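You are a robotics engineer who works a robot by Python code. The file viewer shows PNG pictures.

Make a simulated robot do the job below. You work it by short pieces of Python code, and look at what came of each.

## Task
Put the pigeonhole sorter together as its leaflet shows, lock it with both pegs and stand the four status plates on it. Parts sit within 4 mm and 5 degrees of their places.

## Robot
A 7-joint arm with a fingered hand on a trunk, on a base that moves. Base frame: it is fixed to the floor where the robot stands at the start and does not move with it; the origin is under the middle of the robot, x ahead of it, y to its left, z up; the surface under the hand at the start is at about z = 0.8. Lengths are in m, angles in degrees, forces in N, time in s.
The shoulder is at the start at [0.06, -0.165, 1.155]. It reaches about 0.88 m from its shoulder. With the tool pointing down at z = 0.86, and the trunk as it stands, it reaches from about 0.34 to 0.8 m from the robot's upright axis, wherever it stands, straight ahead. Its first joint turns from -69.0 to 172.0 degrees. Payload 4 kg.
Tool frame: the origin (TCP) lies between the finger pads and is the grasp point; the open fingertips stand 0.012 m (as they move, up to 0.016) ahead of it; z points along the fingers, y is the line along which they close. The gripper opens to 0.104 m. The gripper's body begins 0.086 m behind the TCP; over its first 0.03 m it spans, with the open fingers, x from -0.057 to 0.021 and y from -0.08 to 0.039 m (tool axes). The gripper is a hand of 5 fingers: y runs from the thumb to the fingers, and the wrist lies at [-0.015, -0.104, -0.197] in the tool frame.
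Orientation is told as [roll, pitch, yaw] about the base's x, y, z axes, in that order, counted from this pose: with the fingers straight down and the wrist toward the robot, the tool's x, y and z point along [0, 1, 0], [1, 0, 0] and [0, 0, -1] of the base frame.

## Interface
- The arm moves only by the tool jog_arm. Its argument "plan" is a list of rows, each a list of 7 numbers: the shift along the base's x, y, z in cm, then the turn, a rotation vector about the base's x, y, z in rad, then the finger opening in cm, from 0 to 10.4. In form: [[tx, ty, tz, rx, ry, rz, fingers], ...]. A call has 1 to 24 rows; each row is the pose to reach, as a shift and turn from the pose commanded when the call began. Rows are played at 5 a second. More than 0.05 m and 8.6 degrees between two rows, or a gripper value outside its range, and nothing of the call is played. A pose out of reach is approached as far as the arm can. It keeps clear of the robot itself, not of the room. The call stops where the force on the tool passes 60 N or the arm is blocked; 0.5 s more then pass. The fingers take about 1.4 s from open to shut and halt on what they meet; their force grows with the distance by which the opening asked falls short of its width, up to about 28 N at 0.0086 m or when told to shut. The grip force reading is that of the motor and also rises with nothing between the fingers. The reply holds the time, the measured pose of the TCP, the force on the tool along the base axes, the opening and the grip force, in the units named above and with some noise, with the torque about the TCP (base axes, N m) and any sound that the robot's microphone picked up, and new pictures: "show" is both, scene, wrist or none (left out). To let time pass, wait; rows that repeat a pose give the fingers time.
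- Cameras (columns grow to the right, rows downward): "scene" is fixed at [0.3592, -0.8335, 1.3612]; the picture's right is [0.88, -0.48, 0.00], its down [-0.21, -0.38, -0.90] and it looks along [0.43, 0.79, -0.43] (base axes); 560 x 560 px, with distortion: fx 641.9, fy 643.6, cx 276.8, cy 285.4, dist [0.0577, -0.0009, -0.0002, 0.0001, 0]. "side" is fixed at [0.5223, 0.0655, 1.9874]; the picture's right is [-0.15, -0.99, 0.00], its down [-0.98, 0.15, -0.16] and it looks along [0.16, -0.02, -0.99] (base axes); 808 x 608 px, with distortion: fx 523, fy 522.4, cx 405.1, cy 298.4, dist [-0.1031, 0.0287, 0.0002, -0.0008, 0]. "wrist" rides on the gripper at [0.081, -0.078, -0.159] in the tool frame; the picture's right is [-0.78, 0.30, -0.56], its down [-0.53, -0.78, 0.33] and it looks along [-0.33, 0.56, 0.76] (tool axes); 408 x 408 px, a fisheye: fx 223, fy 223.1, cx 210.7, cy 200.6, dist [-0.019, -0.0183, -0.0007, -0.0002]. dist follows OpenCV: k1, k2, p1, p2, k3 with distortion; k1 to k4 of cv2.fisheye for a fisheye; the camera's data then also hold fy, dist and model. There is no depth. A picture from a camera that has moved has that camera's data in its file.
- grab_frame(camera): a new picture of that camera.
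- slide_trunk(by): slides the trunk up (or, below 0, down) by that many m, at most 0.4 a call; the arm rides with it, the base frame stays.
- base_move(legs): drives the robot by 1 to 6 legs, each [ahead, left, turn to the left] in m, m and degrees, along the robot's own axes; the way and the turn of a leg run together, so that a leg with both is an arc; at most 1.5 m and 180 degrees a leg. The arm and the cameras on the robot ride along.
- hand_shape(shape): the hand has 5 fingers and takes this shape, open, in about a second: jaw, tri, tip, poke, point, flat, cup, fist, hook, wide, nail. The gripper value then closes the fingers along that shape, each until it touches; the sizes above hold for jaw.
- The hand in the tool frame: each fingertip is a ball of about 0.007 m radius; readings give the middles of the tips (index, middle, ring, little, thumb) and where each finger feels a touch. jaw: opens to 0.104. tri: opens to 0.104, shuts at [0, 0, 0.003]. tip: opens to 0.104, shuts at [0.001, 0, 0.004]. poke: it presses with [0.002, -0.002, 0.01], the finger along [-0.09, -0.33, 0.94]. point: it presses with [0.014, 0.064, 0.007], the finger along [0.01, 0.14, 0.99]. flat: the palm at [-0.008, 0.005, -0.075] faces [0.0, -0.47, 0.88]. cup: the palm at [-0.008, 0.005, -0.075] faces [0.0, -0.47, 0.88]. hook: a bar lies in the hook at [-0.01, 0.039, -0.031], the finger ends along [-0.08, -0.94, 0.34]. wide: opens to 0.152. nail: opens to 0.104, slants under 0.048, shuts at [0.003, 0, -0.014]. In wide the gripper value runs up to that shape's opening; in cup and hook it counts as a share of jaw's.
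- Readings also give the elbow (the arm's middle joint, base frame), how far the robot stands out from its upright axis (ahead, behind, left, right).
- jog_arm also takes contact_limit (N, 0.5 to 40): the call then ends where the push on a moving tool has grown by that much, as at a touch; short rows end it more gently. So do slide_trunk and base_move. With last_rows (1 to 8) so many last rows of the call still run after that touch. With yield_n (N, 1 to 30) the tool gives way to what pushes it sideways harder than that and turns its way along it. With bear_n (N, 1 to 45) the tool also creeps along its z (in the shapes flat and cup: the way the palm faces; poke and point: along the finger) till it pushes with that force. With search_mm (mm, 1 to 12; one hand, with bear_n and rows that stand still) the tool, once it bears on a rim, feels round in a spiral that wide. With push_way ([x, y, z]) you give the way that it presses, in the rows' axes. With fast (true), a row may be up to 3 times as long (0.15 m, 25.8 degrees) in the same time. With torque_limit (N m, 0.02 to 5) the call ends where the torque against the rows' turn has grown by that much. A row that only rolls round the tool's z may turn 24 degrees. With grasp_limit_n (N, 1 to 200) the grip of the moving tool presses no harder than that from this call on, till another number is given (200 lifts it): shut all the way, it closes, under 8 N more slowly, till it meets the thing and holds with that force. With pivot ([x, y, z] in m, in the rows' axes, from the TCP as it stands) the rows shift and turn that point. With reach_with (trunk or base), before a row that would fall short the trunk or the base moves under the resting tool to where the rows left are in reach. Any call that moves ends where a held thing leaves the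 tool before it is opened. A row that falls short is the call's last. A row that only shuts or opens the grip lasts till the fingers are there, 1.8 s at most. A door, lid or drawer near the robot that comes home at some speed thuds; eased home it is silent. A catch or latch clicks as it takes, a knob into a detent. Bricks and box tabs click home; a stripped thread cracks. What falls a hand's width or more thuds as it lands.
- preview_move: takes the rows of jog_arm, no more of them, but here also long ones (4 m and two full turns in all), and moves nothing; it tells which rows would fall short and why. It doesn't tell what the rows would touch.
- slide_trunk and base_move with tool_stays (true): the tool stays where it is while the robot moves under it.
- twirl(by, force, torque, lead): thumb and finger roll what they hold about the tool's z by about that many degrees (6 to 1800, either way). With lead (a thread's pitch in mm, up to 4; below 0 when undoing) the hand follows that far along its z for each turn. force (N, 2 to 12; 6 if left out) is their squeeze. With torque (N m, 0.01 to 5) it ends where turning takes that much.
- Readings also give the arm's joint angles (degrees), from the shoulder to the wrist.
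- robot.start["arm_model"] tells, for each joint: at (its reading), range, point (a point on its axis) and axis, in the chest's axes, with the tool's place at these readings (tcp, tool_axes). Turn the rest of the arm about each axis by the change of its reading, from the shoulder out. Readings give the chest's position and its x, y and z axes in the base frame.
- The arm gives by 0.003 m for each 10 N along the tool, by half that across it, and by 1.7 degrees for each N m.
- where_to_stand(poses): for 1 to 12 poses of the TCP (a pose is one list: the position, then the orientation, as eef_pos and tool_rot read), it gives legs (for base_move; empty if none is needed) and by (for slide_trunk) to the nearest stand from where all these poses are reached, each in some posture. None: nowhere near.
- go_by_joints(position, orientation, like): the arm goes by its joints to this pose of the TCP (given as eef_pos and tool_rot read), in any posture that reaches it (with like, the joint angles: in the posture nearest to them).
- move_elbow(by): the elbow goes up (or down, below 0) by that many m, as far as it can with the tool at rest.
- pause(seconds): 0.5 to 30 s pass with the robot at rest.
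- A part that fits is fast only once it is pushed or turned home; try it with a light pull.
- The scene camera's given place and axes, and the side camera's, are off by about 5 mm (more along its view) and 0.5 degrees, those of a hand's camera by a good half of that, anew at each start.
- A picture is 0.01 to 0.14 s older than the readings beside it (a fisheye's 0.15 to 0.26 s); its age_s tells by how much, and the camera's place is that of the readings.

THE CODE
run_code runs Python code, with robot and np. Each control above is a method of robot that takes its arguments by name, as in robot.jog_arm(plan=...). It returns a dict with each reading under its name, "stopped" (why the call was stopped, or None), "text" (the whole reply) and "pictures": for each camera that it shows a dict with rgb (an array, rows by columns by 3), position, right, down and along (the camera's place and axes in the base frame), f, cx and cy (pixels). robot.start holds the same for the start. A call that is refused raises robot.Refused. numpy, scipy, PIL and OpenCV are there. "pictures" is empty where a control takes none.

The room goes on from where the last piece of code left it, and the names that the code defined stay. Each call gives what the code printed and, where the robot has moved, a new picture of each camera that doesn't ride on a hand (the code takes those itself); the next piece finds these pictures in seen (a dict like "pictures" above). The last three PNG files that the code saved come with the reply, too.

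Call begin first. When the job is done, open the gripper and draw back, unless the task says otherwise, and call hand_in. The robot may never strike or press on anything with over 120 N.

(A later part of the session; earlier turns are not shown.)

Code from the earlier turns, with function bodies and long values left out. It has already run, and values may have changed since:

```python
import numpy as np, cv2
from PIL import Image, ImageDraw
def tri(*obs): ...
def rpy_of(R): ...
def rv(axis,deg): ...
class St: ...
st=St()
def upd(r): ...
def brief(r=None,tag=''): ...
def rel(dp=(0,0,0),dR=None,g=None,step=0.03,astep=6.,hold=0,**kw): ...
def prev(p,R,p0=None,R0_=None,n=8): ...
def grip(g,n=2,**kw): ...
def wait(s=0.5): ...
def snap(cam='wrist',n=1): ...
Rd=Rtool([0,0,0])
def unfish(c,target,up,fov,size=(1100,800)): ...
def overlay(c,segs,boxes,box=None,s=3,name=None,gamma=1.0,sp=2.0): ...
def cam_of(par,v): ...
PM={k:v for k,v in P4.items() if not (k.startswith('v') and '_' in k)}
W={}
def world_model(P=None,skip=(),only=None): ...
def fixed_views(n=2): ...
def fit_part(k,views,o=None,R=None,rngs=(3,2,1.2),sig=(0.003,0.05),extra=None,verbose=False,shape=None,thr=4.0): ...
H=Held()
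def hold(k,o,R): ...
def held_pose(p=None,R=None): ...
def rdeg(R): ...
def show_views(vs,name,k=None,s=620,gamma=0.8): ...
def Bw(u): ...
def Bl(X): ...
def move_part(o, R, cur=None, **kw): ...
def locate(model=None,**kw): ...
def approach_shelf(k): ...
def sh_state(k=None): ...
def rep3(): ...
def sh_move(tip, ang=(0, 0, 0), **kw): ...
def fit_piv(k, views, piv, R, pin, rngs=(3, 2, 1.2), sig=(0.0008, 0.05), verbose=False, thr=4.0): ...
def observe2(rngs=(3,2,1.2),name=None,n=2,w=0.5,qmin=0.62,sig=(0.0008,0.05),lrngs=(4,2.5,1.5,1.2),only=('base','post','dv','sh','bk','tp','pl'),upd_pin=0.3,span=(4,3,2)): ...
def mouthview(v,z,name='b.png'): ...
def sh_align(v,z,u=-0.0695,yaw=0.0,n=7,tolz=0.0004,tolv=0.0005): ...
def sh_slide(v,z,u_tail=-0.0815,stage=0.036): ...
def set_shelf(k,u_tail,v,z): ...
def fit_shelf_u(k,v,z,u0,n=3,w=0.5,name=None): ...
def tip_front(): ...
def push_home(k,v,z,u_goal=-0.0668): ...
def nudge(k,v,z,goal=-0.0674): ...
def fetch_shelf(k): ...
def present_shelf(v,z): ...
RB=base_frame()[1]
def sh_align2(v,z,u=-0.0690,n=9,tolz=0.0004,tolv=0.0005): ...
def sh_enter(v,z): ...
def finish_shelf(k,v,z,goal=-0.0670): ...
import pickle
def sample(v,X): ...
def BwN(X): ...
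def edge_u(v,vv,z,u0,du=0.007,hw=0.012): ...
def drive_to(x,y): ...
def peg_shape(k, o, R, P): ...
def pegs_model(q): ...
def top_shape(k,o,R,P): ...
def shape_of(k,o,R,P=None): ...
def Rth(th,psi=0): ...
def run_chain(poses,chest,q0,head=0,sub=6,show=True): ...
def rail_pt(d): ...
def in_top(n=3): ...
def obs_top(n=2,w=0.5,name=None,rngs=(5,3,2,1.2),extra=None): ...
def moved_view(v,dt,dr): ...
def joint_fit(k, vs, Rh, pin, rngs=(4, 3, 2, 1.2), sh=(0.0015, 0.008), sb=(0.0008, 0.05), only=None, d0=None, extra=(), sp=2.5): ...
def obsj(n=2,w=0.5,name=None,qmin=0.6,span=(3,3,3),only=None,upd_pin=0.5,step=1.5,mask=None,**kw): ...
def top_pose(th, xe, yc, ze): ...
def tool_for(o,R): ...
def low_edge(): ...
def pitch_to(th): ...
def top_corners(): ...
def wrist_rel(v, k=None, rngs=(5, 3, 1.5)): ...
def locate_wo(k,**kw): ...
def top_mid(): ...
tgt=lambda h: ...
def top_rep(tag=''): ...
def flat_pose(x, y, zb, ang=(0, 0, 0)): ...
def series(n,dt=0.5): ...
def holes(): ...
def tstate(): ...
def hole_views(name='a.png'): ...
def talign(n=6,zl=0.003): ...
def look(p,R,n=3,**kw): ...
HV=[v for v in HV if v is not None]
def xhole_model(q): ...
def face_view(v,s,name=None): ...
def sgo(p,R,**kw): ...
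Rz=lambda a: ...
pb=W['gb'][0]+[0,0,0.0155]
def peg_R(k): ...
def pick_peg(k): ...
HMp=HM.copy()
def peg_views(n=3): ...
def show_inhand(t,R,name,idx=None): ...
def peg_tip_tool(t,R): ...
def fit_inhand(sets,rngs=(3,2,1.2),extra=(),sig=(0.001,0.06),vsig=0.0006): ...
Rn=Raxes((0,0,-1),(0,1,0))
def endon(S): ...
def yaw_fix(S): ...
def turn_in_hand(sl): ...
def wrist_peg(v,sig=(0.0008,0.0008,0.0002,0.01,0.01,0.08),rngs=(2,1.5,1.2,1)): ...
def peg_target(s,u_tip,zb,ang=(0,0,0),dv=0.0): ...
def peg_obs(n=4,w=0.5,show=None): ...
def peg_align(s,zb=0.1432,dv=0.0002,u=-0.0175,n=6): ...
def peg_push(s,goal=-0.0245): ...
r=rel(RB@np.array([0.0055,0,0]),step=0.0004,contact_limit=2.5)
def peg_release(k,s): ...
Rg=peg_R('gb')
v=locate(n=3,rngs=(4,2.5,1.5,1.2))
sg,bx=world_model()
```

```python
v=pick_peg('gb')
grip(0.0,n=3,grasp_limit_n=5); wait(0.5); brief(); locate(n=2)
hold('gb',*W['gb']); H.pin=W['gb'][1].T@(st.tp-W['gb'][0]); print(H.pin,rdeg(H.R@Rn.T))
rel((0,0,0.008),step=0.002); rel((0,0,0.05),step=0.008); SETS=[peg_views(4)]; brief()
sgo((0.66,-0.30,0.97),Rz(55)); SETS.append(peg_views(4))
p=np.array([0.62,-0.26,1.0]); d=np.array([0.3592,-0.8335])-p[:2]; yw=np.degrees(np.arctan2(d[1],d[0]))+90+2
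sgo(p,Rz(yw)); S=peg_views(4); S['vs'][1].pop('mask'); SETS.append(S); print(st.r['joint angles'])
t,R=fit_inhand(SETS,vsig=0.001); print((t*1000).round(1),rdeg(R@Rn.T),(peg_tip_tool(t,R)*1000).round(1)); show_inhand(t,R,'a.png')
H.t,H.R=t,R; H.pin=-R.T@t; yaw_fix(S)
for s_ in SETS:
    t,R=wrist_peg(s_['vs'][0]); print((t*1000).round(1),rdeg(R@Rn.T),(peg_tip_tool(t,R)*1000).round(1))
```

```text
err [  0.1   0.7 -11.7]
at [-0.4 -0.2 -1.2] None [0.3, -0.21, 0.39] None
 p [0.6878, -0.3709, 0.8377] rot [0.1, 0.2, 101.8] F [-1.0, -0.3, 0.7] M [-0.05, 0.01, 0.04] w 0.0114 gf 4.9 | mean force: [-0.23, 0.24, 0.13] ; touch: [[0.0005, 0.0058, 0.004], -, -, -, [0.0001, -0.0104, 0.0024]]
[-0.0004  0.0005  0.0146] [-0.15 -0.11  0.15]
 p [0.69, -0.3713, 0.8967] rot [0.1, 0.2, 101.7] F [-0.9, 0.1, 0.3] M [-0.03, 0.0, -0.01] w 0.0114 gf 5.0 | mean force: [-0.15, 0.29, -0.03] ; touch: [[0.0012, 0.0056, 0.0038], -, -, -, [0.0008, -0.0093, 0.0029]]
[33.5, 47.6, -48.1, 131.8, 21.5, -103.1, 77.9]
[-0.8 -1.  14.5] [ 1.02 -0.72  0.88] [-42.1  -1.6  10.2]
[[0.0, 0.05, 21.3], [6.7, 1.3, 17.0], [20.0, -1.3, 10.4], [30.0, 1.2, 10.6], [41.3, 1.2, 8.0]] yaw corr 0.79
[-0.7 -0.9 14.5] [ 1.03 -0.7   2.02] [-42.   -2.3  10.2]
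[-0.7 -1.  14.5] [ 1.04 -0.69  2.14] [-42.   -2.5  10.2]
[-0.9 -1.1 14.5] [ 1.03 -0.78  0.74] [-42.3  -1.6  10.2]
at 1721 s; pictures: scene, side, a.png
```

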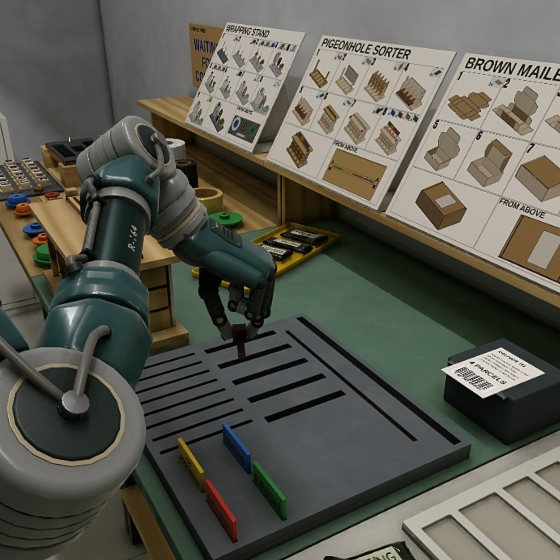

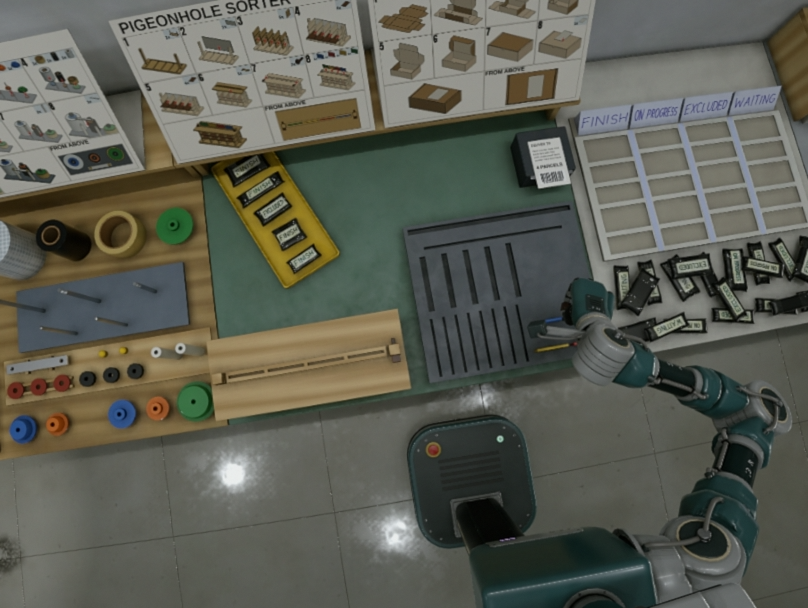

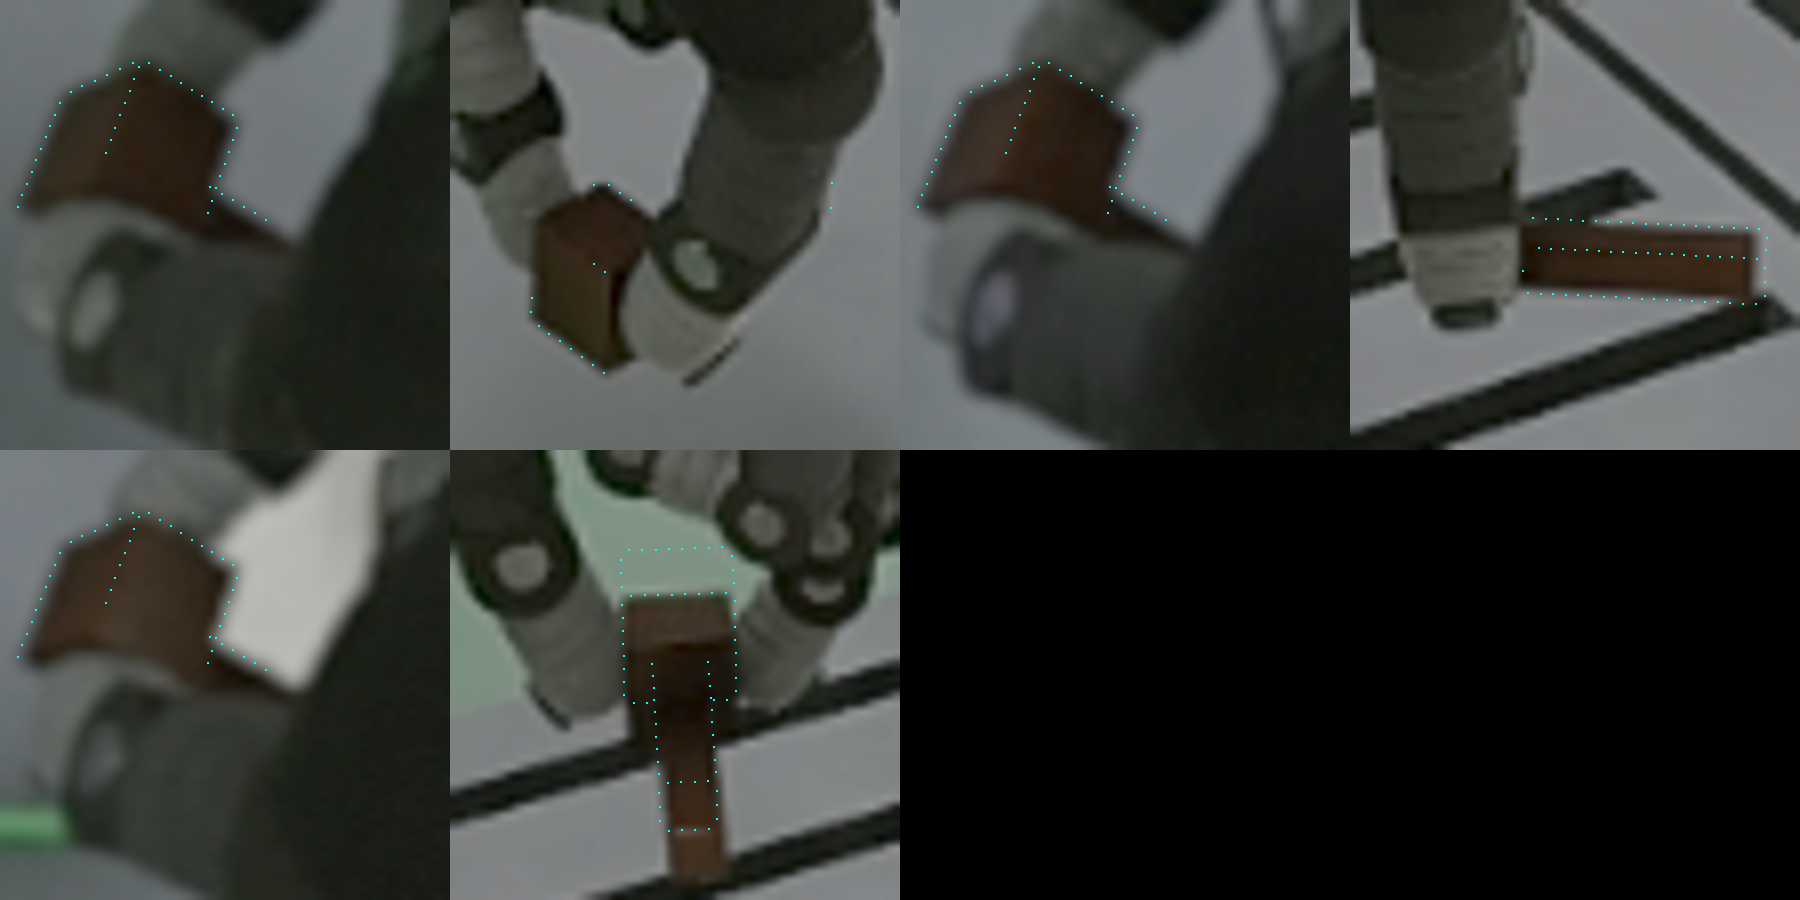

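```python
S=dict(tp=st.p.copy(),tR=st.R.copy(),vs=[snap('wrist',3),snap('scene',6)]); S['vs'][0]['mask']=HMp; print(SETS[2]['tp']-st.p)
t,R=fit_inhand(SETS[:2]+[S],vsig=0.001); print((t*1000).round(1),rdeg(R@Rn.T),(peg_tip_tool(t,R)*1000).round(1)); show_inhand(t,R,'b.png')
H.t,H.R=t,R; H.pin=-R.T@t; yaw_fix(S)
sgo((0.62,-0.24,1.07),Rz(45)); sgo((0.60,-0.15,1.07),Rz(89))
drive_to(0.10,0.32); print(st.r['joint angles'])
W['gb']=held_pose(); o,R=peg_target(1,-0.024,0.185); print(prev(*tool_for(o,R)).split('\n')[0])
move_part(o,R,step=0.015); peg_obs()
move_part(*peg_target(1,-0.022,0.148),step=0.004,hold=1); peg_obs(show='a.png'); print(st.r['joint angles'])
```

```text
[0.001  0.0035 0.0069]
[-0.5 -1.3 14. ] [ 1.65 -0.51  0.27] [-41.9  -1.4   9.9]
[[0.0, -0.05, 14.9], [6.7, 1.5, 18.4], [20.0, -0.35, 9.3], [30.0, 0.55, 8.3], [41.3, 1.5, 9.8]] yaw corr 1.17
[0.0992, 0.3197, -0.1] None [0.5329 0.2702 1.0718]
[52.2, 45.2, -49.3, 115.9, 89.3, -78.8, -29.6]
every row is in reach
t 1733.1 tip [-26.   -2.  185.1] head [-67.4  -1.8 184.9] ang [ 0.14 -0.19 -0.26] in hand [ 1.66 -0.56  0.29] F [0.19, -0.15, 0.11]
t 1736.4 tip [-21.    0.4 147.4] head [-62.4   0.4 147.5] ang [-0.24  0.1  -0.  ] in hand [ 1.66 -0.56  0.55] F [0.15, 0.03, 0.02]
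[49.1, 23.5, -62.4, 105.4, 71.5, -71.0, -24.7]
at 1736 s; pictures: scene, side, b.png, a.png
```

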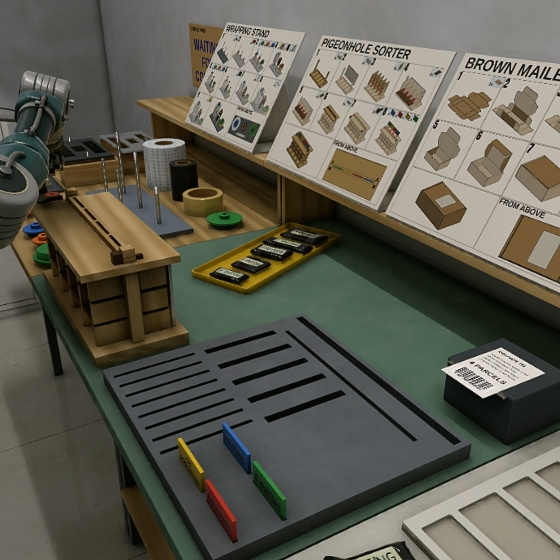

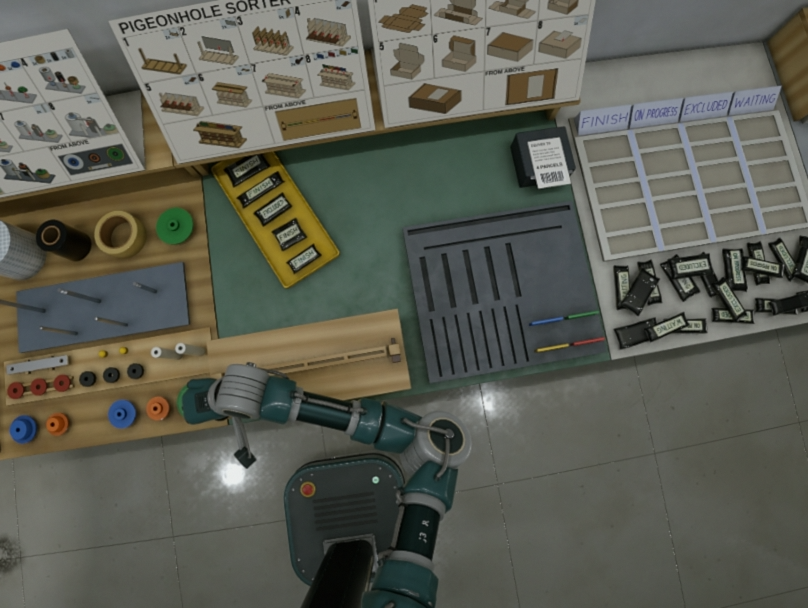

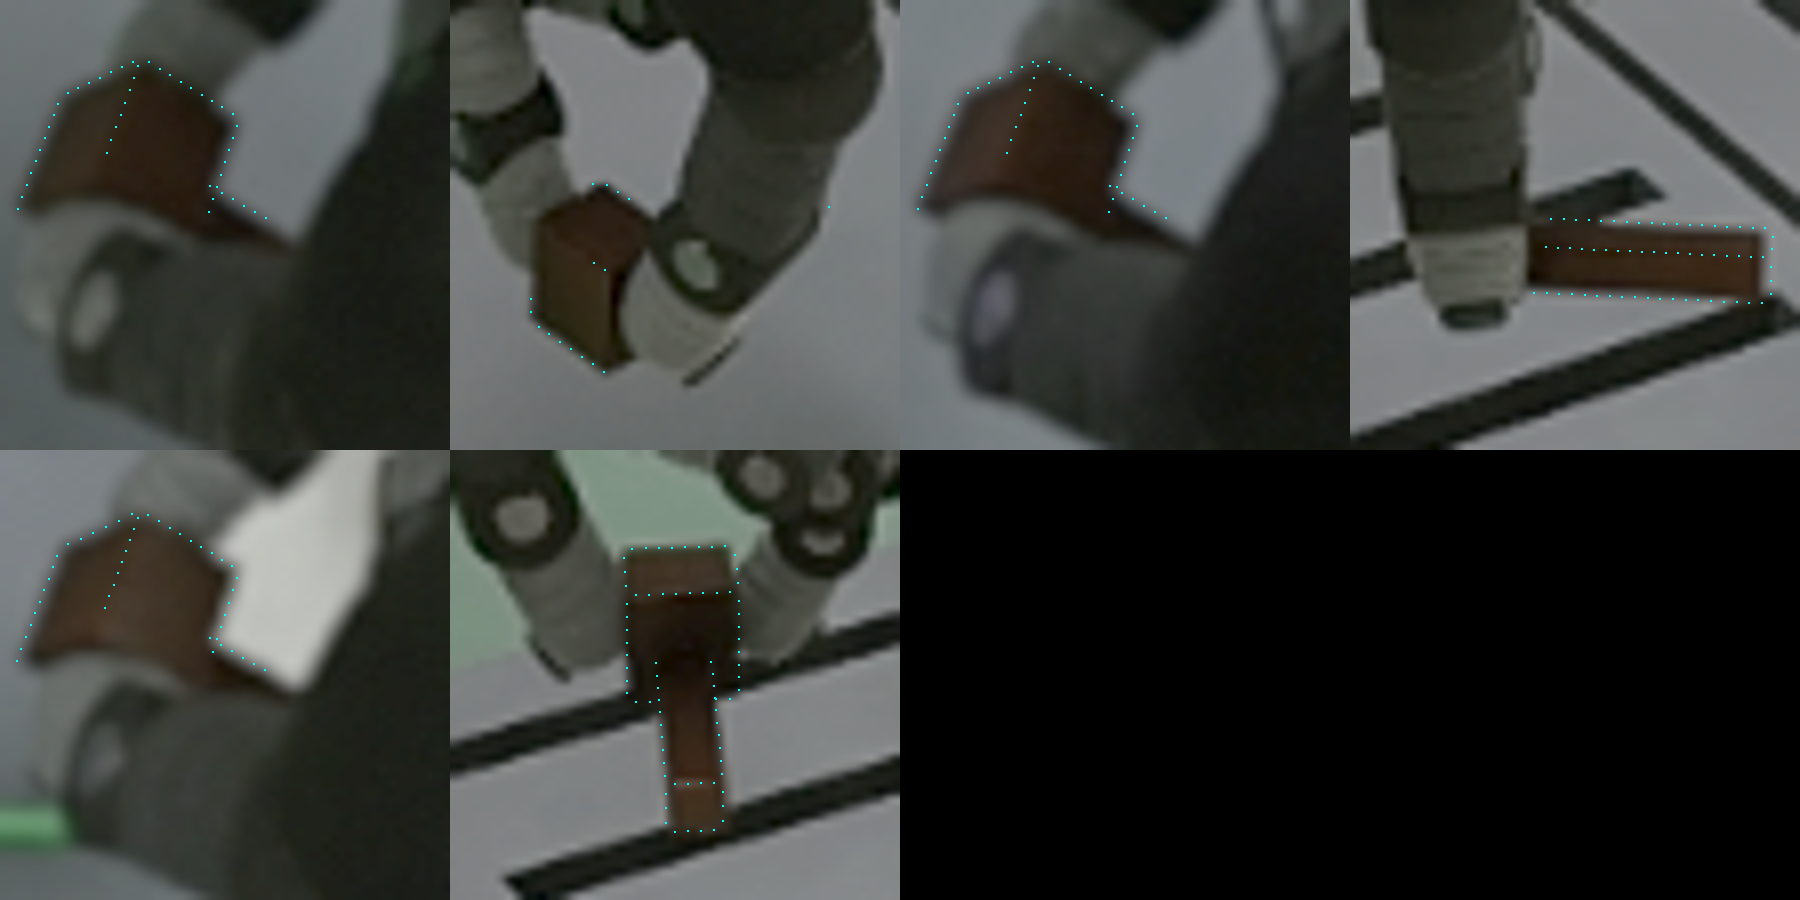

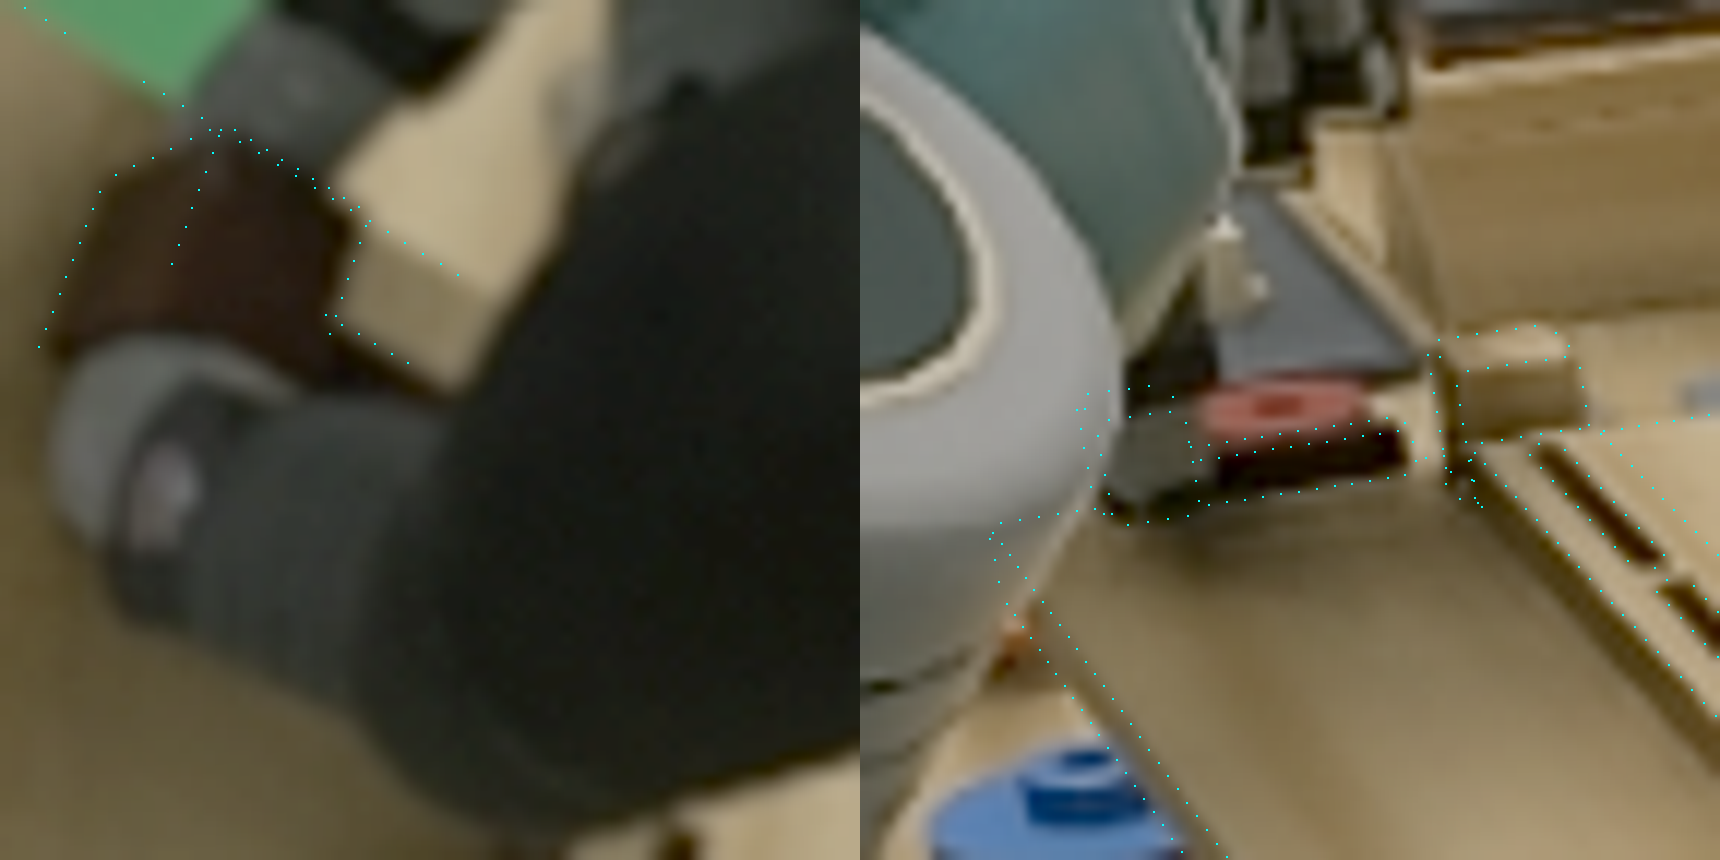

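```python
sd_=snap('side',2)
print(tri((cam_of(PM,HV[0]),(75/1.5,214/1.5)),(cam_of(PM,sd_),(181,349))),tri((cam_of(PM,HV[0]),(42/1.5,190/1.5)),(cam_of(PM,sd_),(157,352))))
print((st.tp-st.p).round(4),rdeg(st.tR@st.R.T))
sg,bx=world_model(); overlay(cam_of(PM,st.vs[0]),sg,bx,box=(0,0,408,408),s=900,gamma=0.7,name='b.png')
ok=peg_align(1,zb=0.1432,dv=0.0002); print(ok); peg_obs(show='a.png')
```

```text
(array([0.6544, 0.5156, 0.9206]), [array([0.2, 0.3]), array([-0.3,  0.1])]) (array([0.6553, 0.5692, 0.918 ]), [array([0.5, 0.5]), array([-0.6,  0.3])])
[-0.0024  0.001  -0.    ] [ 0.03 -0.04 -0.04]
t 1736.9 tip [-21.    0.3 147.4] head [-62.4   0.4 147.4] ang [-0.25  0.09 -0.16] in hand [ 1.67 -0.56  0.71] F [-0.09, 0.4, 0.39]
t 1738.7 tip [-17.4  -0.4 142.6] head [-58.8  -0.3 142.7] ang [-0.09  0.13 -0.2 ] in hand [ 1.68 -0.54  0.83] F [-0.64, -0.02, -0.05]
t 1739.8 tip [-17.3  -0.4 142.7] head [-58.7  -0.2 142.8] ang [-0.12  0.14 -0.33] in hand [ 1.7  -0.53  0.88] F [-0.2, 0.1, 0.03]
t 1740.9 tip [-17.6   0.6 144.5] head [-59.    0.8 144.5] ang [-0.21  0.14 -0.18] in hand [ 1.71 -0.53  0.79] F [-0.25, -0.06, -0.01]
t 1741.9 tip [-17.3  -0.1 143.1] head [-58.7   0.3 143.3] ang [-0.33  0.24 -0.56] in hand [ 1.73 -0.53  1.01] F [0.03, 0.04, -0.21]
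True
t 1742.4 tip [-17.3  -0.1 143.1] head [-58.7   0.3 143.3] ang [-0.35  0.23 -0.45] in hand [ 1.75 -0.53  0.9 ] F [0.26, 0.32, -0.07]
at 1742 s; pictures: scene, side, b.png, a.png
```

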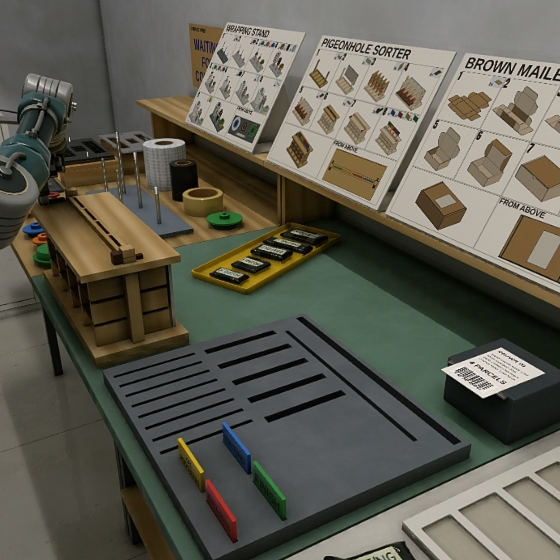

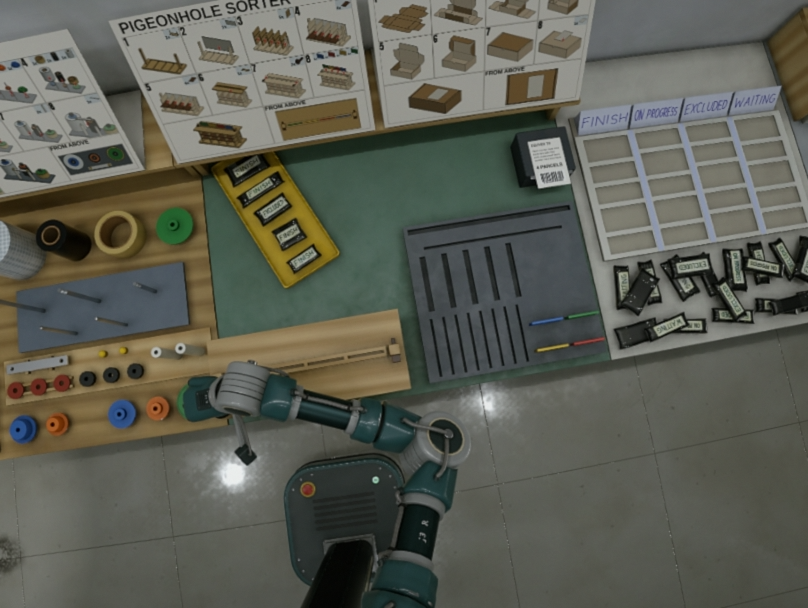

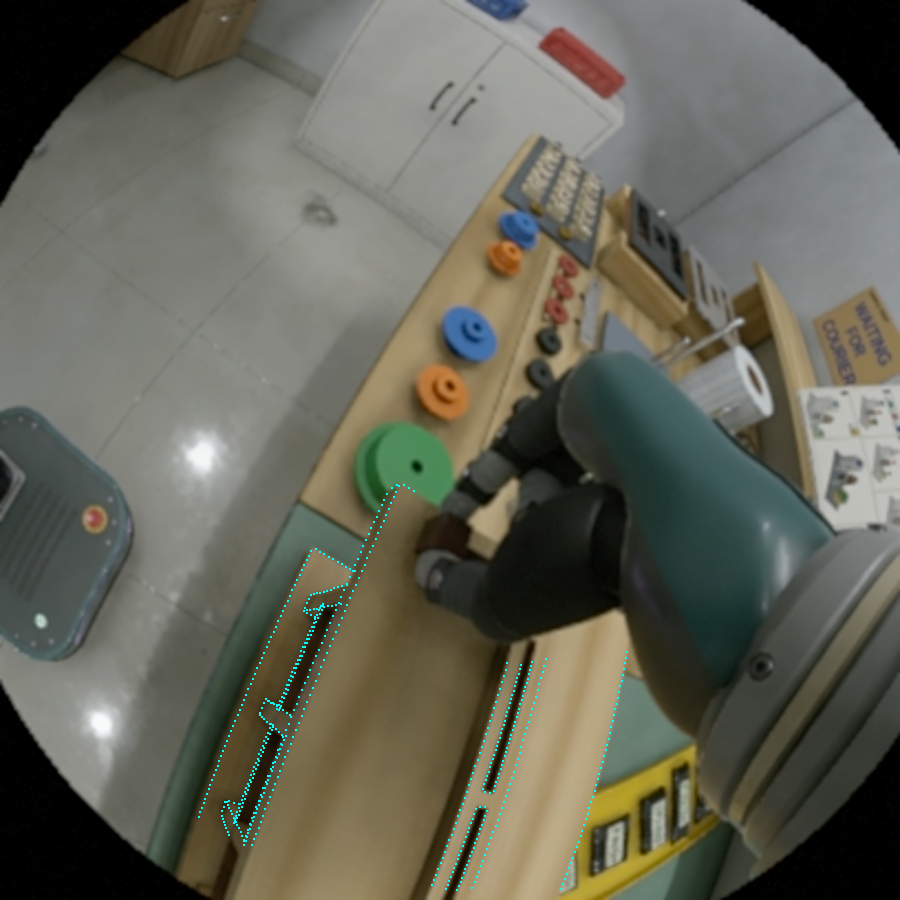

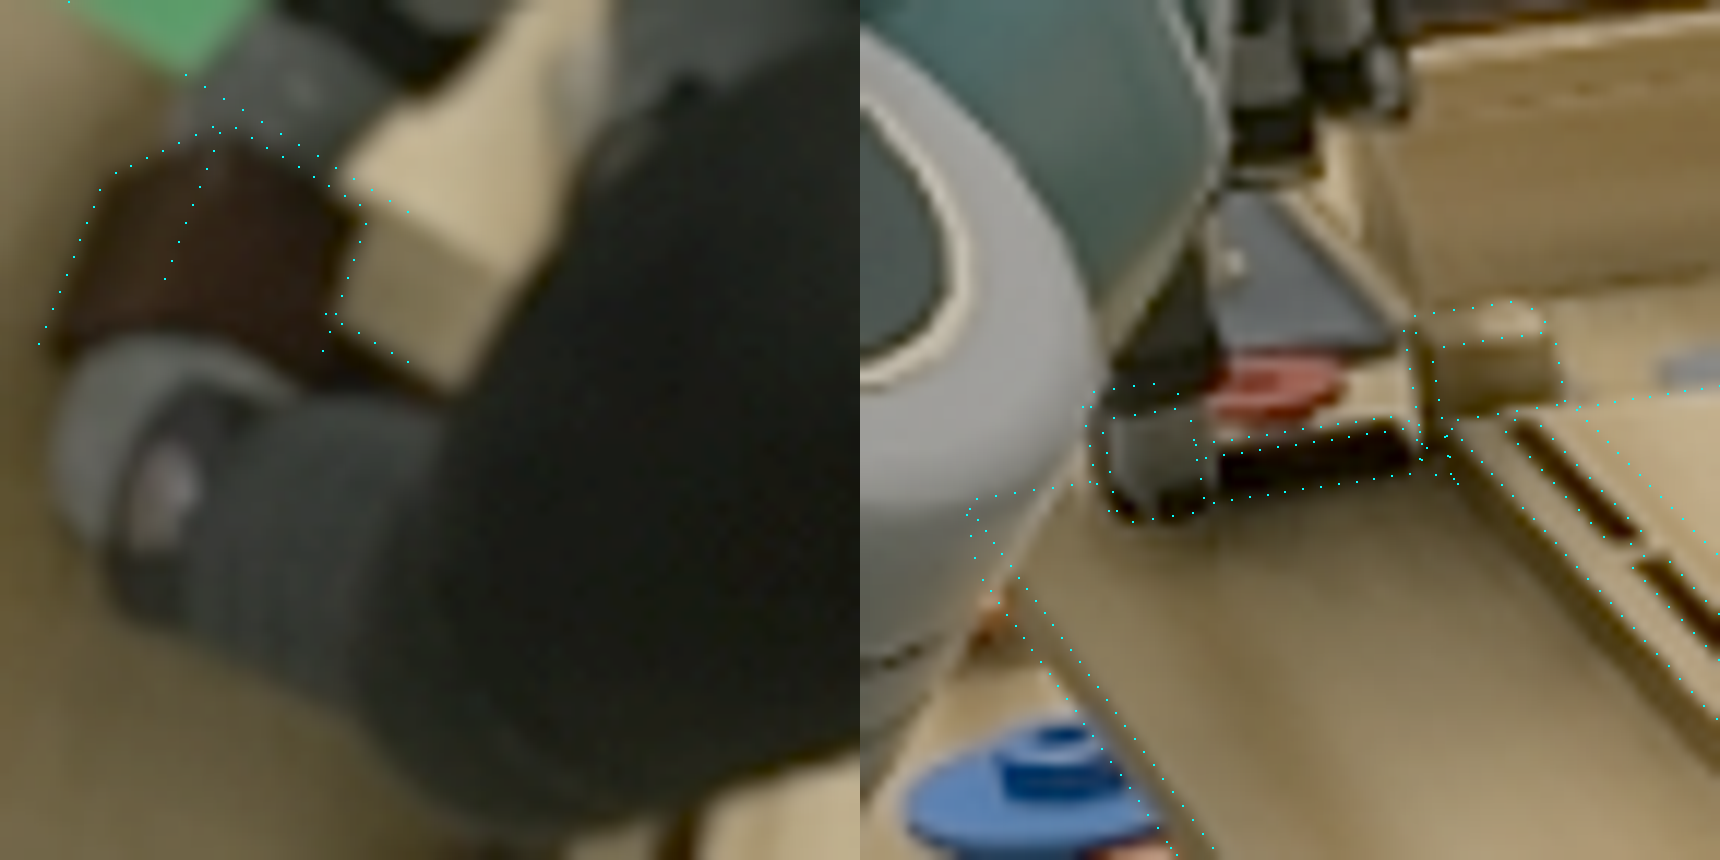

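```python
r=rel(RB@np.array([0.008,0,-0.0003]),step=0.0005,contact_limit=1.5); print(r['stopped'],r['wrist_force']); tip,hd,a=peg_obs(show='a.png')
if not r['stopped'] and tip[0]>-0.0115:
    print(peg_push(1)); peg_obs(show='a.png')
```

```text
None [-0.7, 0.5, -0.9]
t 1746.8 tip [ -9.6   0.5 142.2] head [-51.    0.6 142.3] ang [-0.33  0.23 -0.2 ] in hand [ 1.76 -0.52  0.71] F [0.21, -0.24, 0.43]
t 1747.3 tip [ -9.7  -0.1 142.3] head [-51.    0.5 142.4] ang [-0.19  0.21 -0.8 ] in hand [ 1.77 -0.49  1.35] F [0.45, 0.19, -0.15]
t 1750.8 tip [  1.   -1.  143.7] head [-40.4  -0.1 143.9] ang [-0.23  0.19 -1.18] in hand [ 1.81 -0.49  1.73] F [-0.01, 0.09, -0.18]
t 1754.4 tip [ 12.2  -0.4 142.8] head [-29.2  -0.1 142.9] ang [-0.22  0.2  -0.38] in hand [ 1.82 -0.47  0.94] F [0.09, 0.04, 0.41]
t 1756.3 tip [ 17.    0.1 143.2] head [-24.4   0.5 143.4] ang [-0.32  0.25 -0.56] in hand [ 1.83 -0.42  1.11] F [0.08, 0.14, -0.22]
True
t 1756.8 tip [ 17.    0.2 143.1] head [-24.4   0.4 143.3] ang [-0.33  0.3  -0.28] in hand [ 1.84 -0.37  0.83] F [0.09, -0.5, -0.03]
at 1757 s; pictures: scene, side, a.png
```

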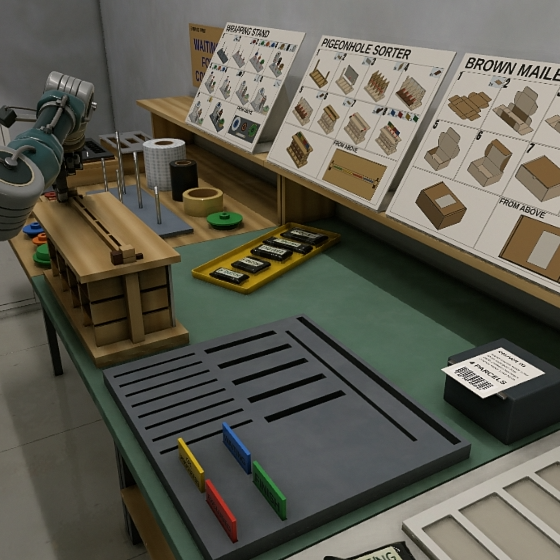

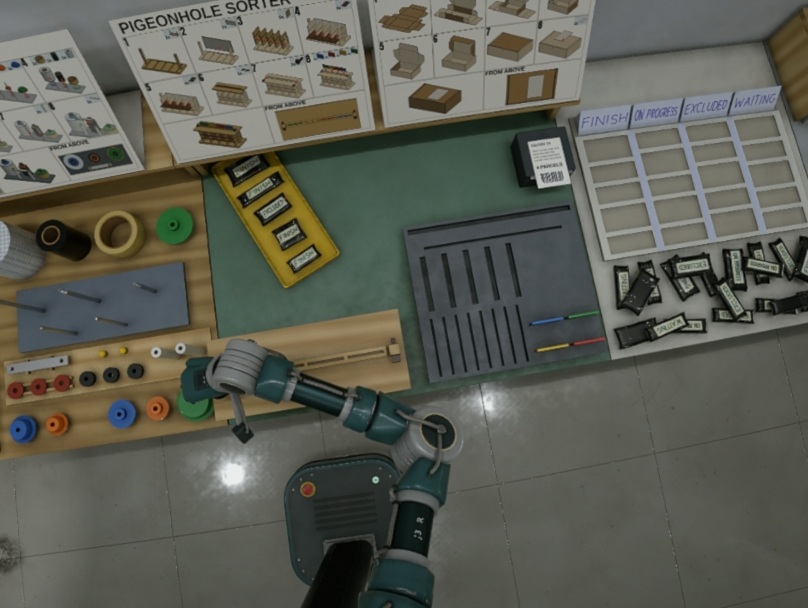

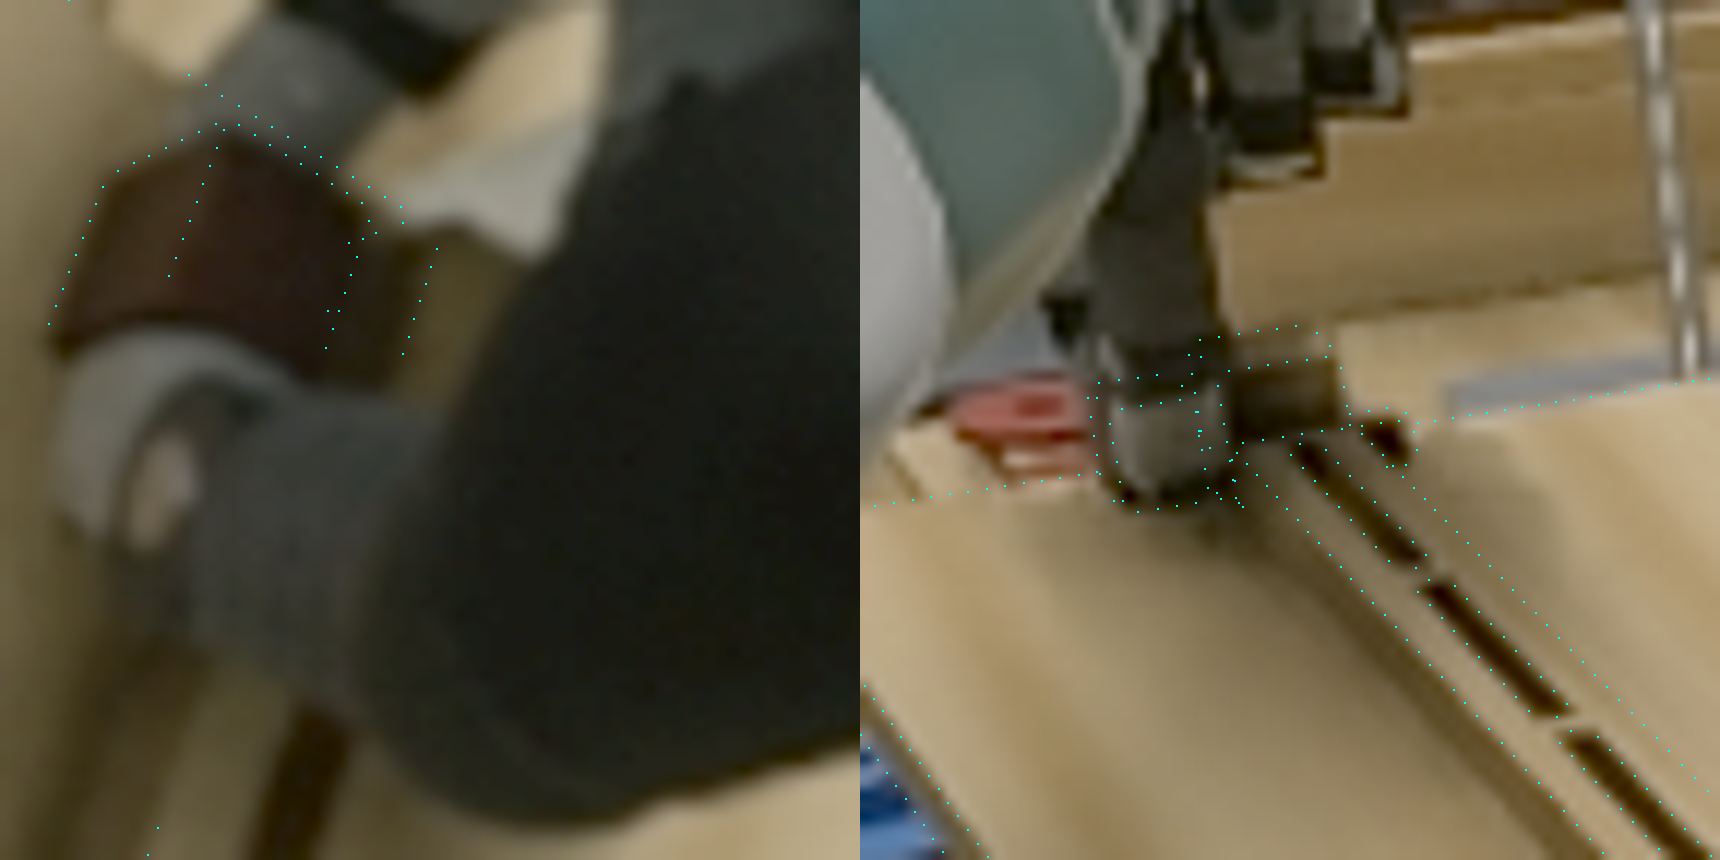

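```python
r=rel(RB@np.array([0.0055,0,0]),step=0.0004,contact_limit=2.5); print(r['stopped'],r['wrist_force']); tip,hd,a=peg_obs(); print(st.r.get('touch'))
peg_release('gb',1)
```

```text
stopped in row 13: the force on the tool changed by as much as was asked; the commanded pose now lies on the row's line, as far along as the tool got [-2.0, 0.3, 0.4]
t 1760.5 tip [ 20.   -0.5 143.1] head [-21.4   0.  143.4] ang [-0.29  0.4  -0.75] in hand [ 1.85 -0.32  1.28] F [-1.89, 0.58, 0.63]
[[0.0011, 0.0067, 0.0035], None, None, None, [0.0003, -0.0106, 0.0027]]
[-22.  172.9 142.4] [-0.12  0.51 -0.56]
at 1768 s; pictures: scene, side, a.png
```

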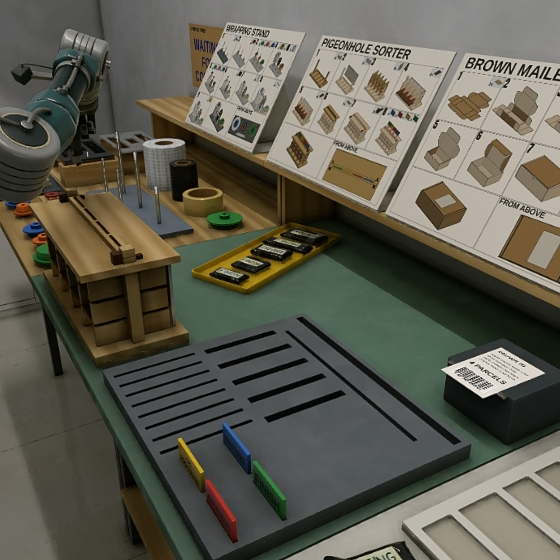

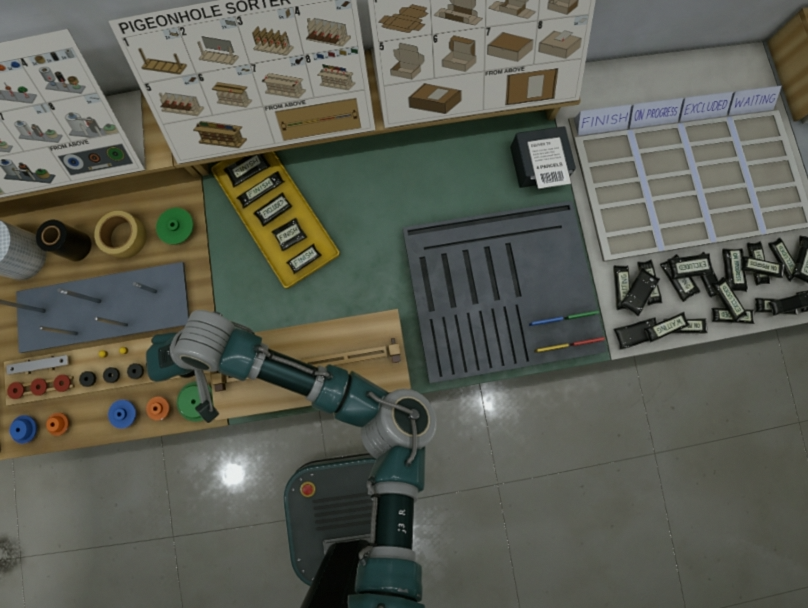

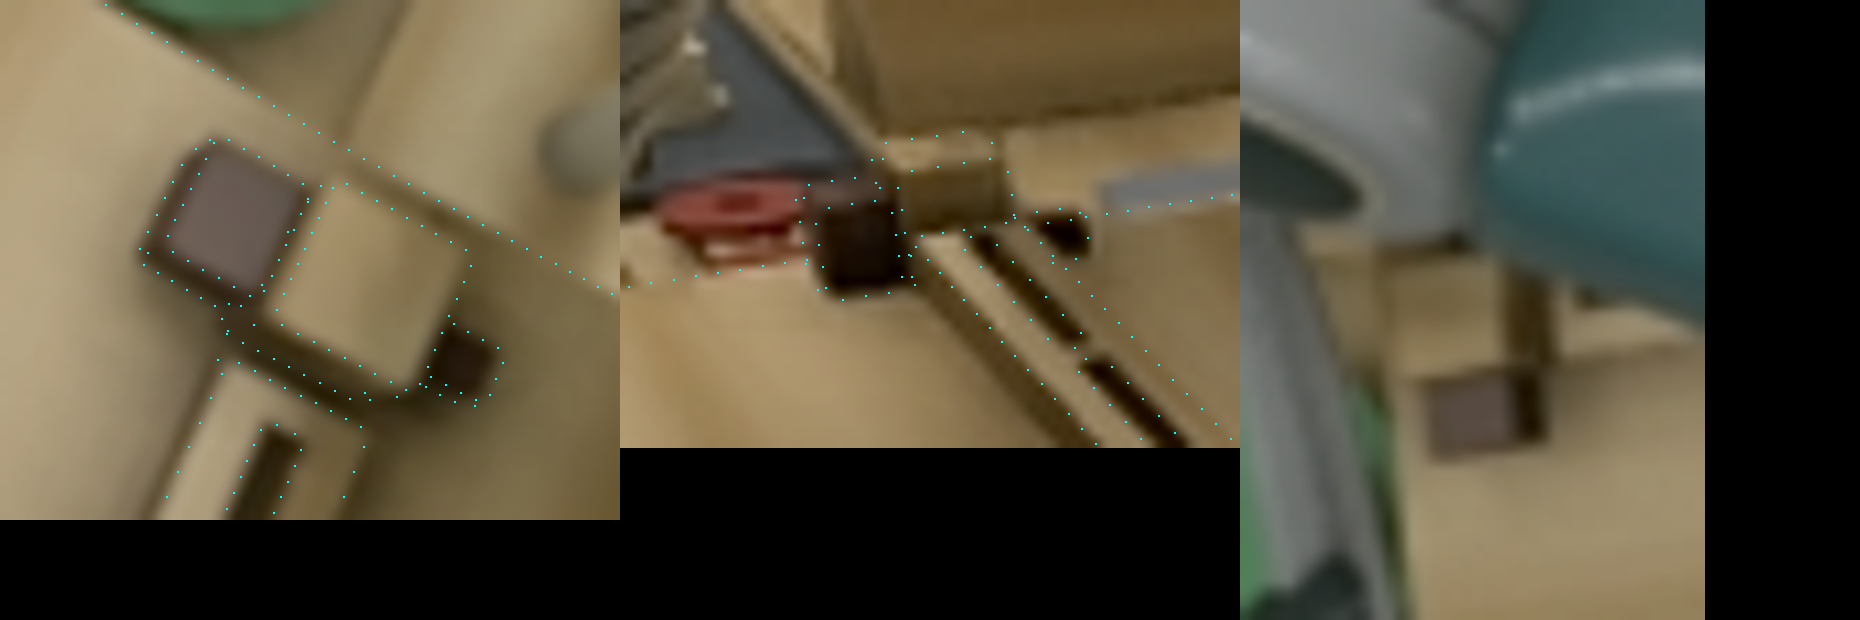

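```python
pickle.dump({'PM':PM,'W':W},open('pm2.pkl','wb'))
sgo((0.60,0.30,1.12),Rz(45)); sgo((0.62,0.22,1.14),Rz(0)); 
r=upd(robot.hand_shape(shape='tri')); st.g=10.4; grip(1.6,n=2)
drive_to(0.16,0.30)
Rl=rv((0,0,1),20)@rv((0,1,0),-48)@Rd
sgo((0.88,0.25,1.20),Rl); print(st.r['joint angles']); wait(0.5); v=snap('wrist',6)
c=cam_of(PM,v); print(c['position'])
im=unfish(c,np.array([1.09,0.27,1.10]),(0,0,1),70,size=(1500,1100)); 
(im if isinstance(im,Image.Image) else Image.fromarray(im)).save('a.png')
poses=[((0.61,-0.345,0.95),Rd),((0.61,-0.345,0.847),Rd),((0.55,-0.264,0.847),Rd),((0.55,-0.264,1.04),Rd),((0.585,0.13,1.04),Rd),((0.585,0.13,0.995),Rd),((0.585,0.367,1.04),Rd),((0.585,0.367,0.995),Rd)]
res=[]
for cx in (-0.05,0.0,0.05,0.1):
    for cy in (0.0,0.08,0.16,0.24):
        for cz in (1.24,1.30):
            w,e,out=run_chain(poses,(cx,cy,cz),[50,60,-55,100,50,-50,30],show=False,sub=4); res.append((round(float(w),1),round(float(e),4),cx,cy,cz))
res.sort(key=lambda x:-(x[0]-1000*x[1])); print(res[:7]); run_chain(poses,res[0][2:],[50,60,-55,100,50,-50,30]);
```

```text
[0.1601, 0.2961, 0.0] None [0.6811 0.1994 1.1366]
[54.0, 34.3, -47.3, 98.7, 14.0, -38.1, 43.7]
[0.6979 0.2641 1.2502]
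[(26.1, 0.0, 0.05, 0.24, 1.3), (25.0, 0.0, 0.05, 0.24, 1.24), (20.2, 0.0, 0.05, 0.16, 1.24), (20.0, 0.0, 0.05, 0.16, 1.3), (18.7, 0.0, 0.0, 0.16, 1.24), (18.1, 0.0, 0.0, 0.24, 1.24), (18.0, 0.0, 0.0, 0.16, 1.3)]
    [ 35.  62. -24.  52.  81. -53. -29.] 0.0 50 elbow [ 0.22 -0.22  1.17]
    [ 36.  49. -15.  32.  76. -48. -47.] 0.0 30 elbow [ 0.26 -0.17  1.13]
    [  4.  56.  -6.  73.  67. -44. -16.] 0.0 70 elbow [ 0.14 -0.2   1.11]
    [ -1.  76.   5.  90.  77. -57.  -2.] 0.0 54 elbow [ 0.13 -0.25  1.22]
    [ 55.  46. -59. 117.  38. -85.  60.] 0.0 27 elbow [ 0.32 -0.15  1.17]
    [ 62.  48. -76. 115.  37. -75.  68.] 0.0 29 elbow [ 0.32 -0.16  1.19]
    [ 82.  11. -92.  97.  45. -86.  89.] 0.0 29 elbow [0.44 0.03 1.25]
    [ 76.  10. -93.  95.  39. -84.  89.] 0.0 31 elbow [0.44 0.04 1.22]
at 1782 s; pictures: scene, side, a.png
```

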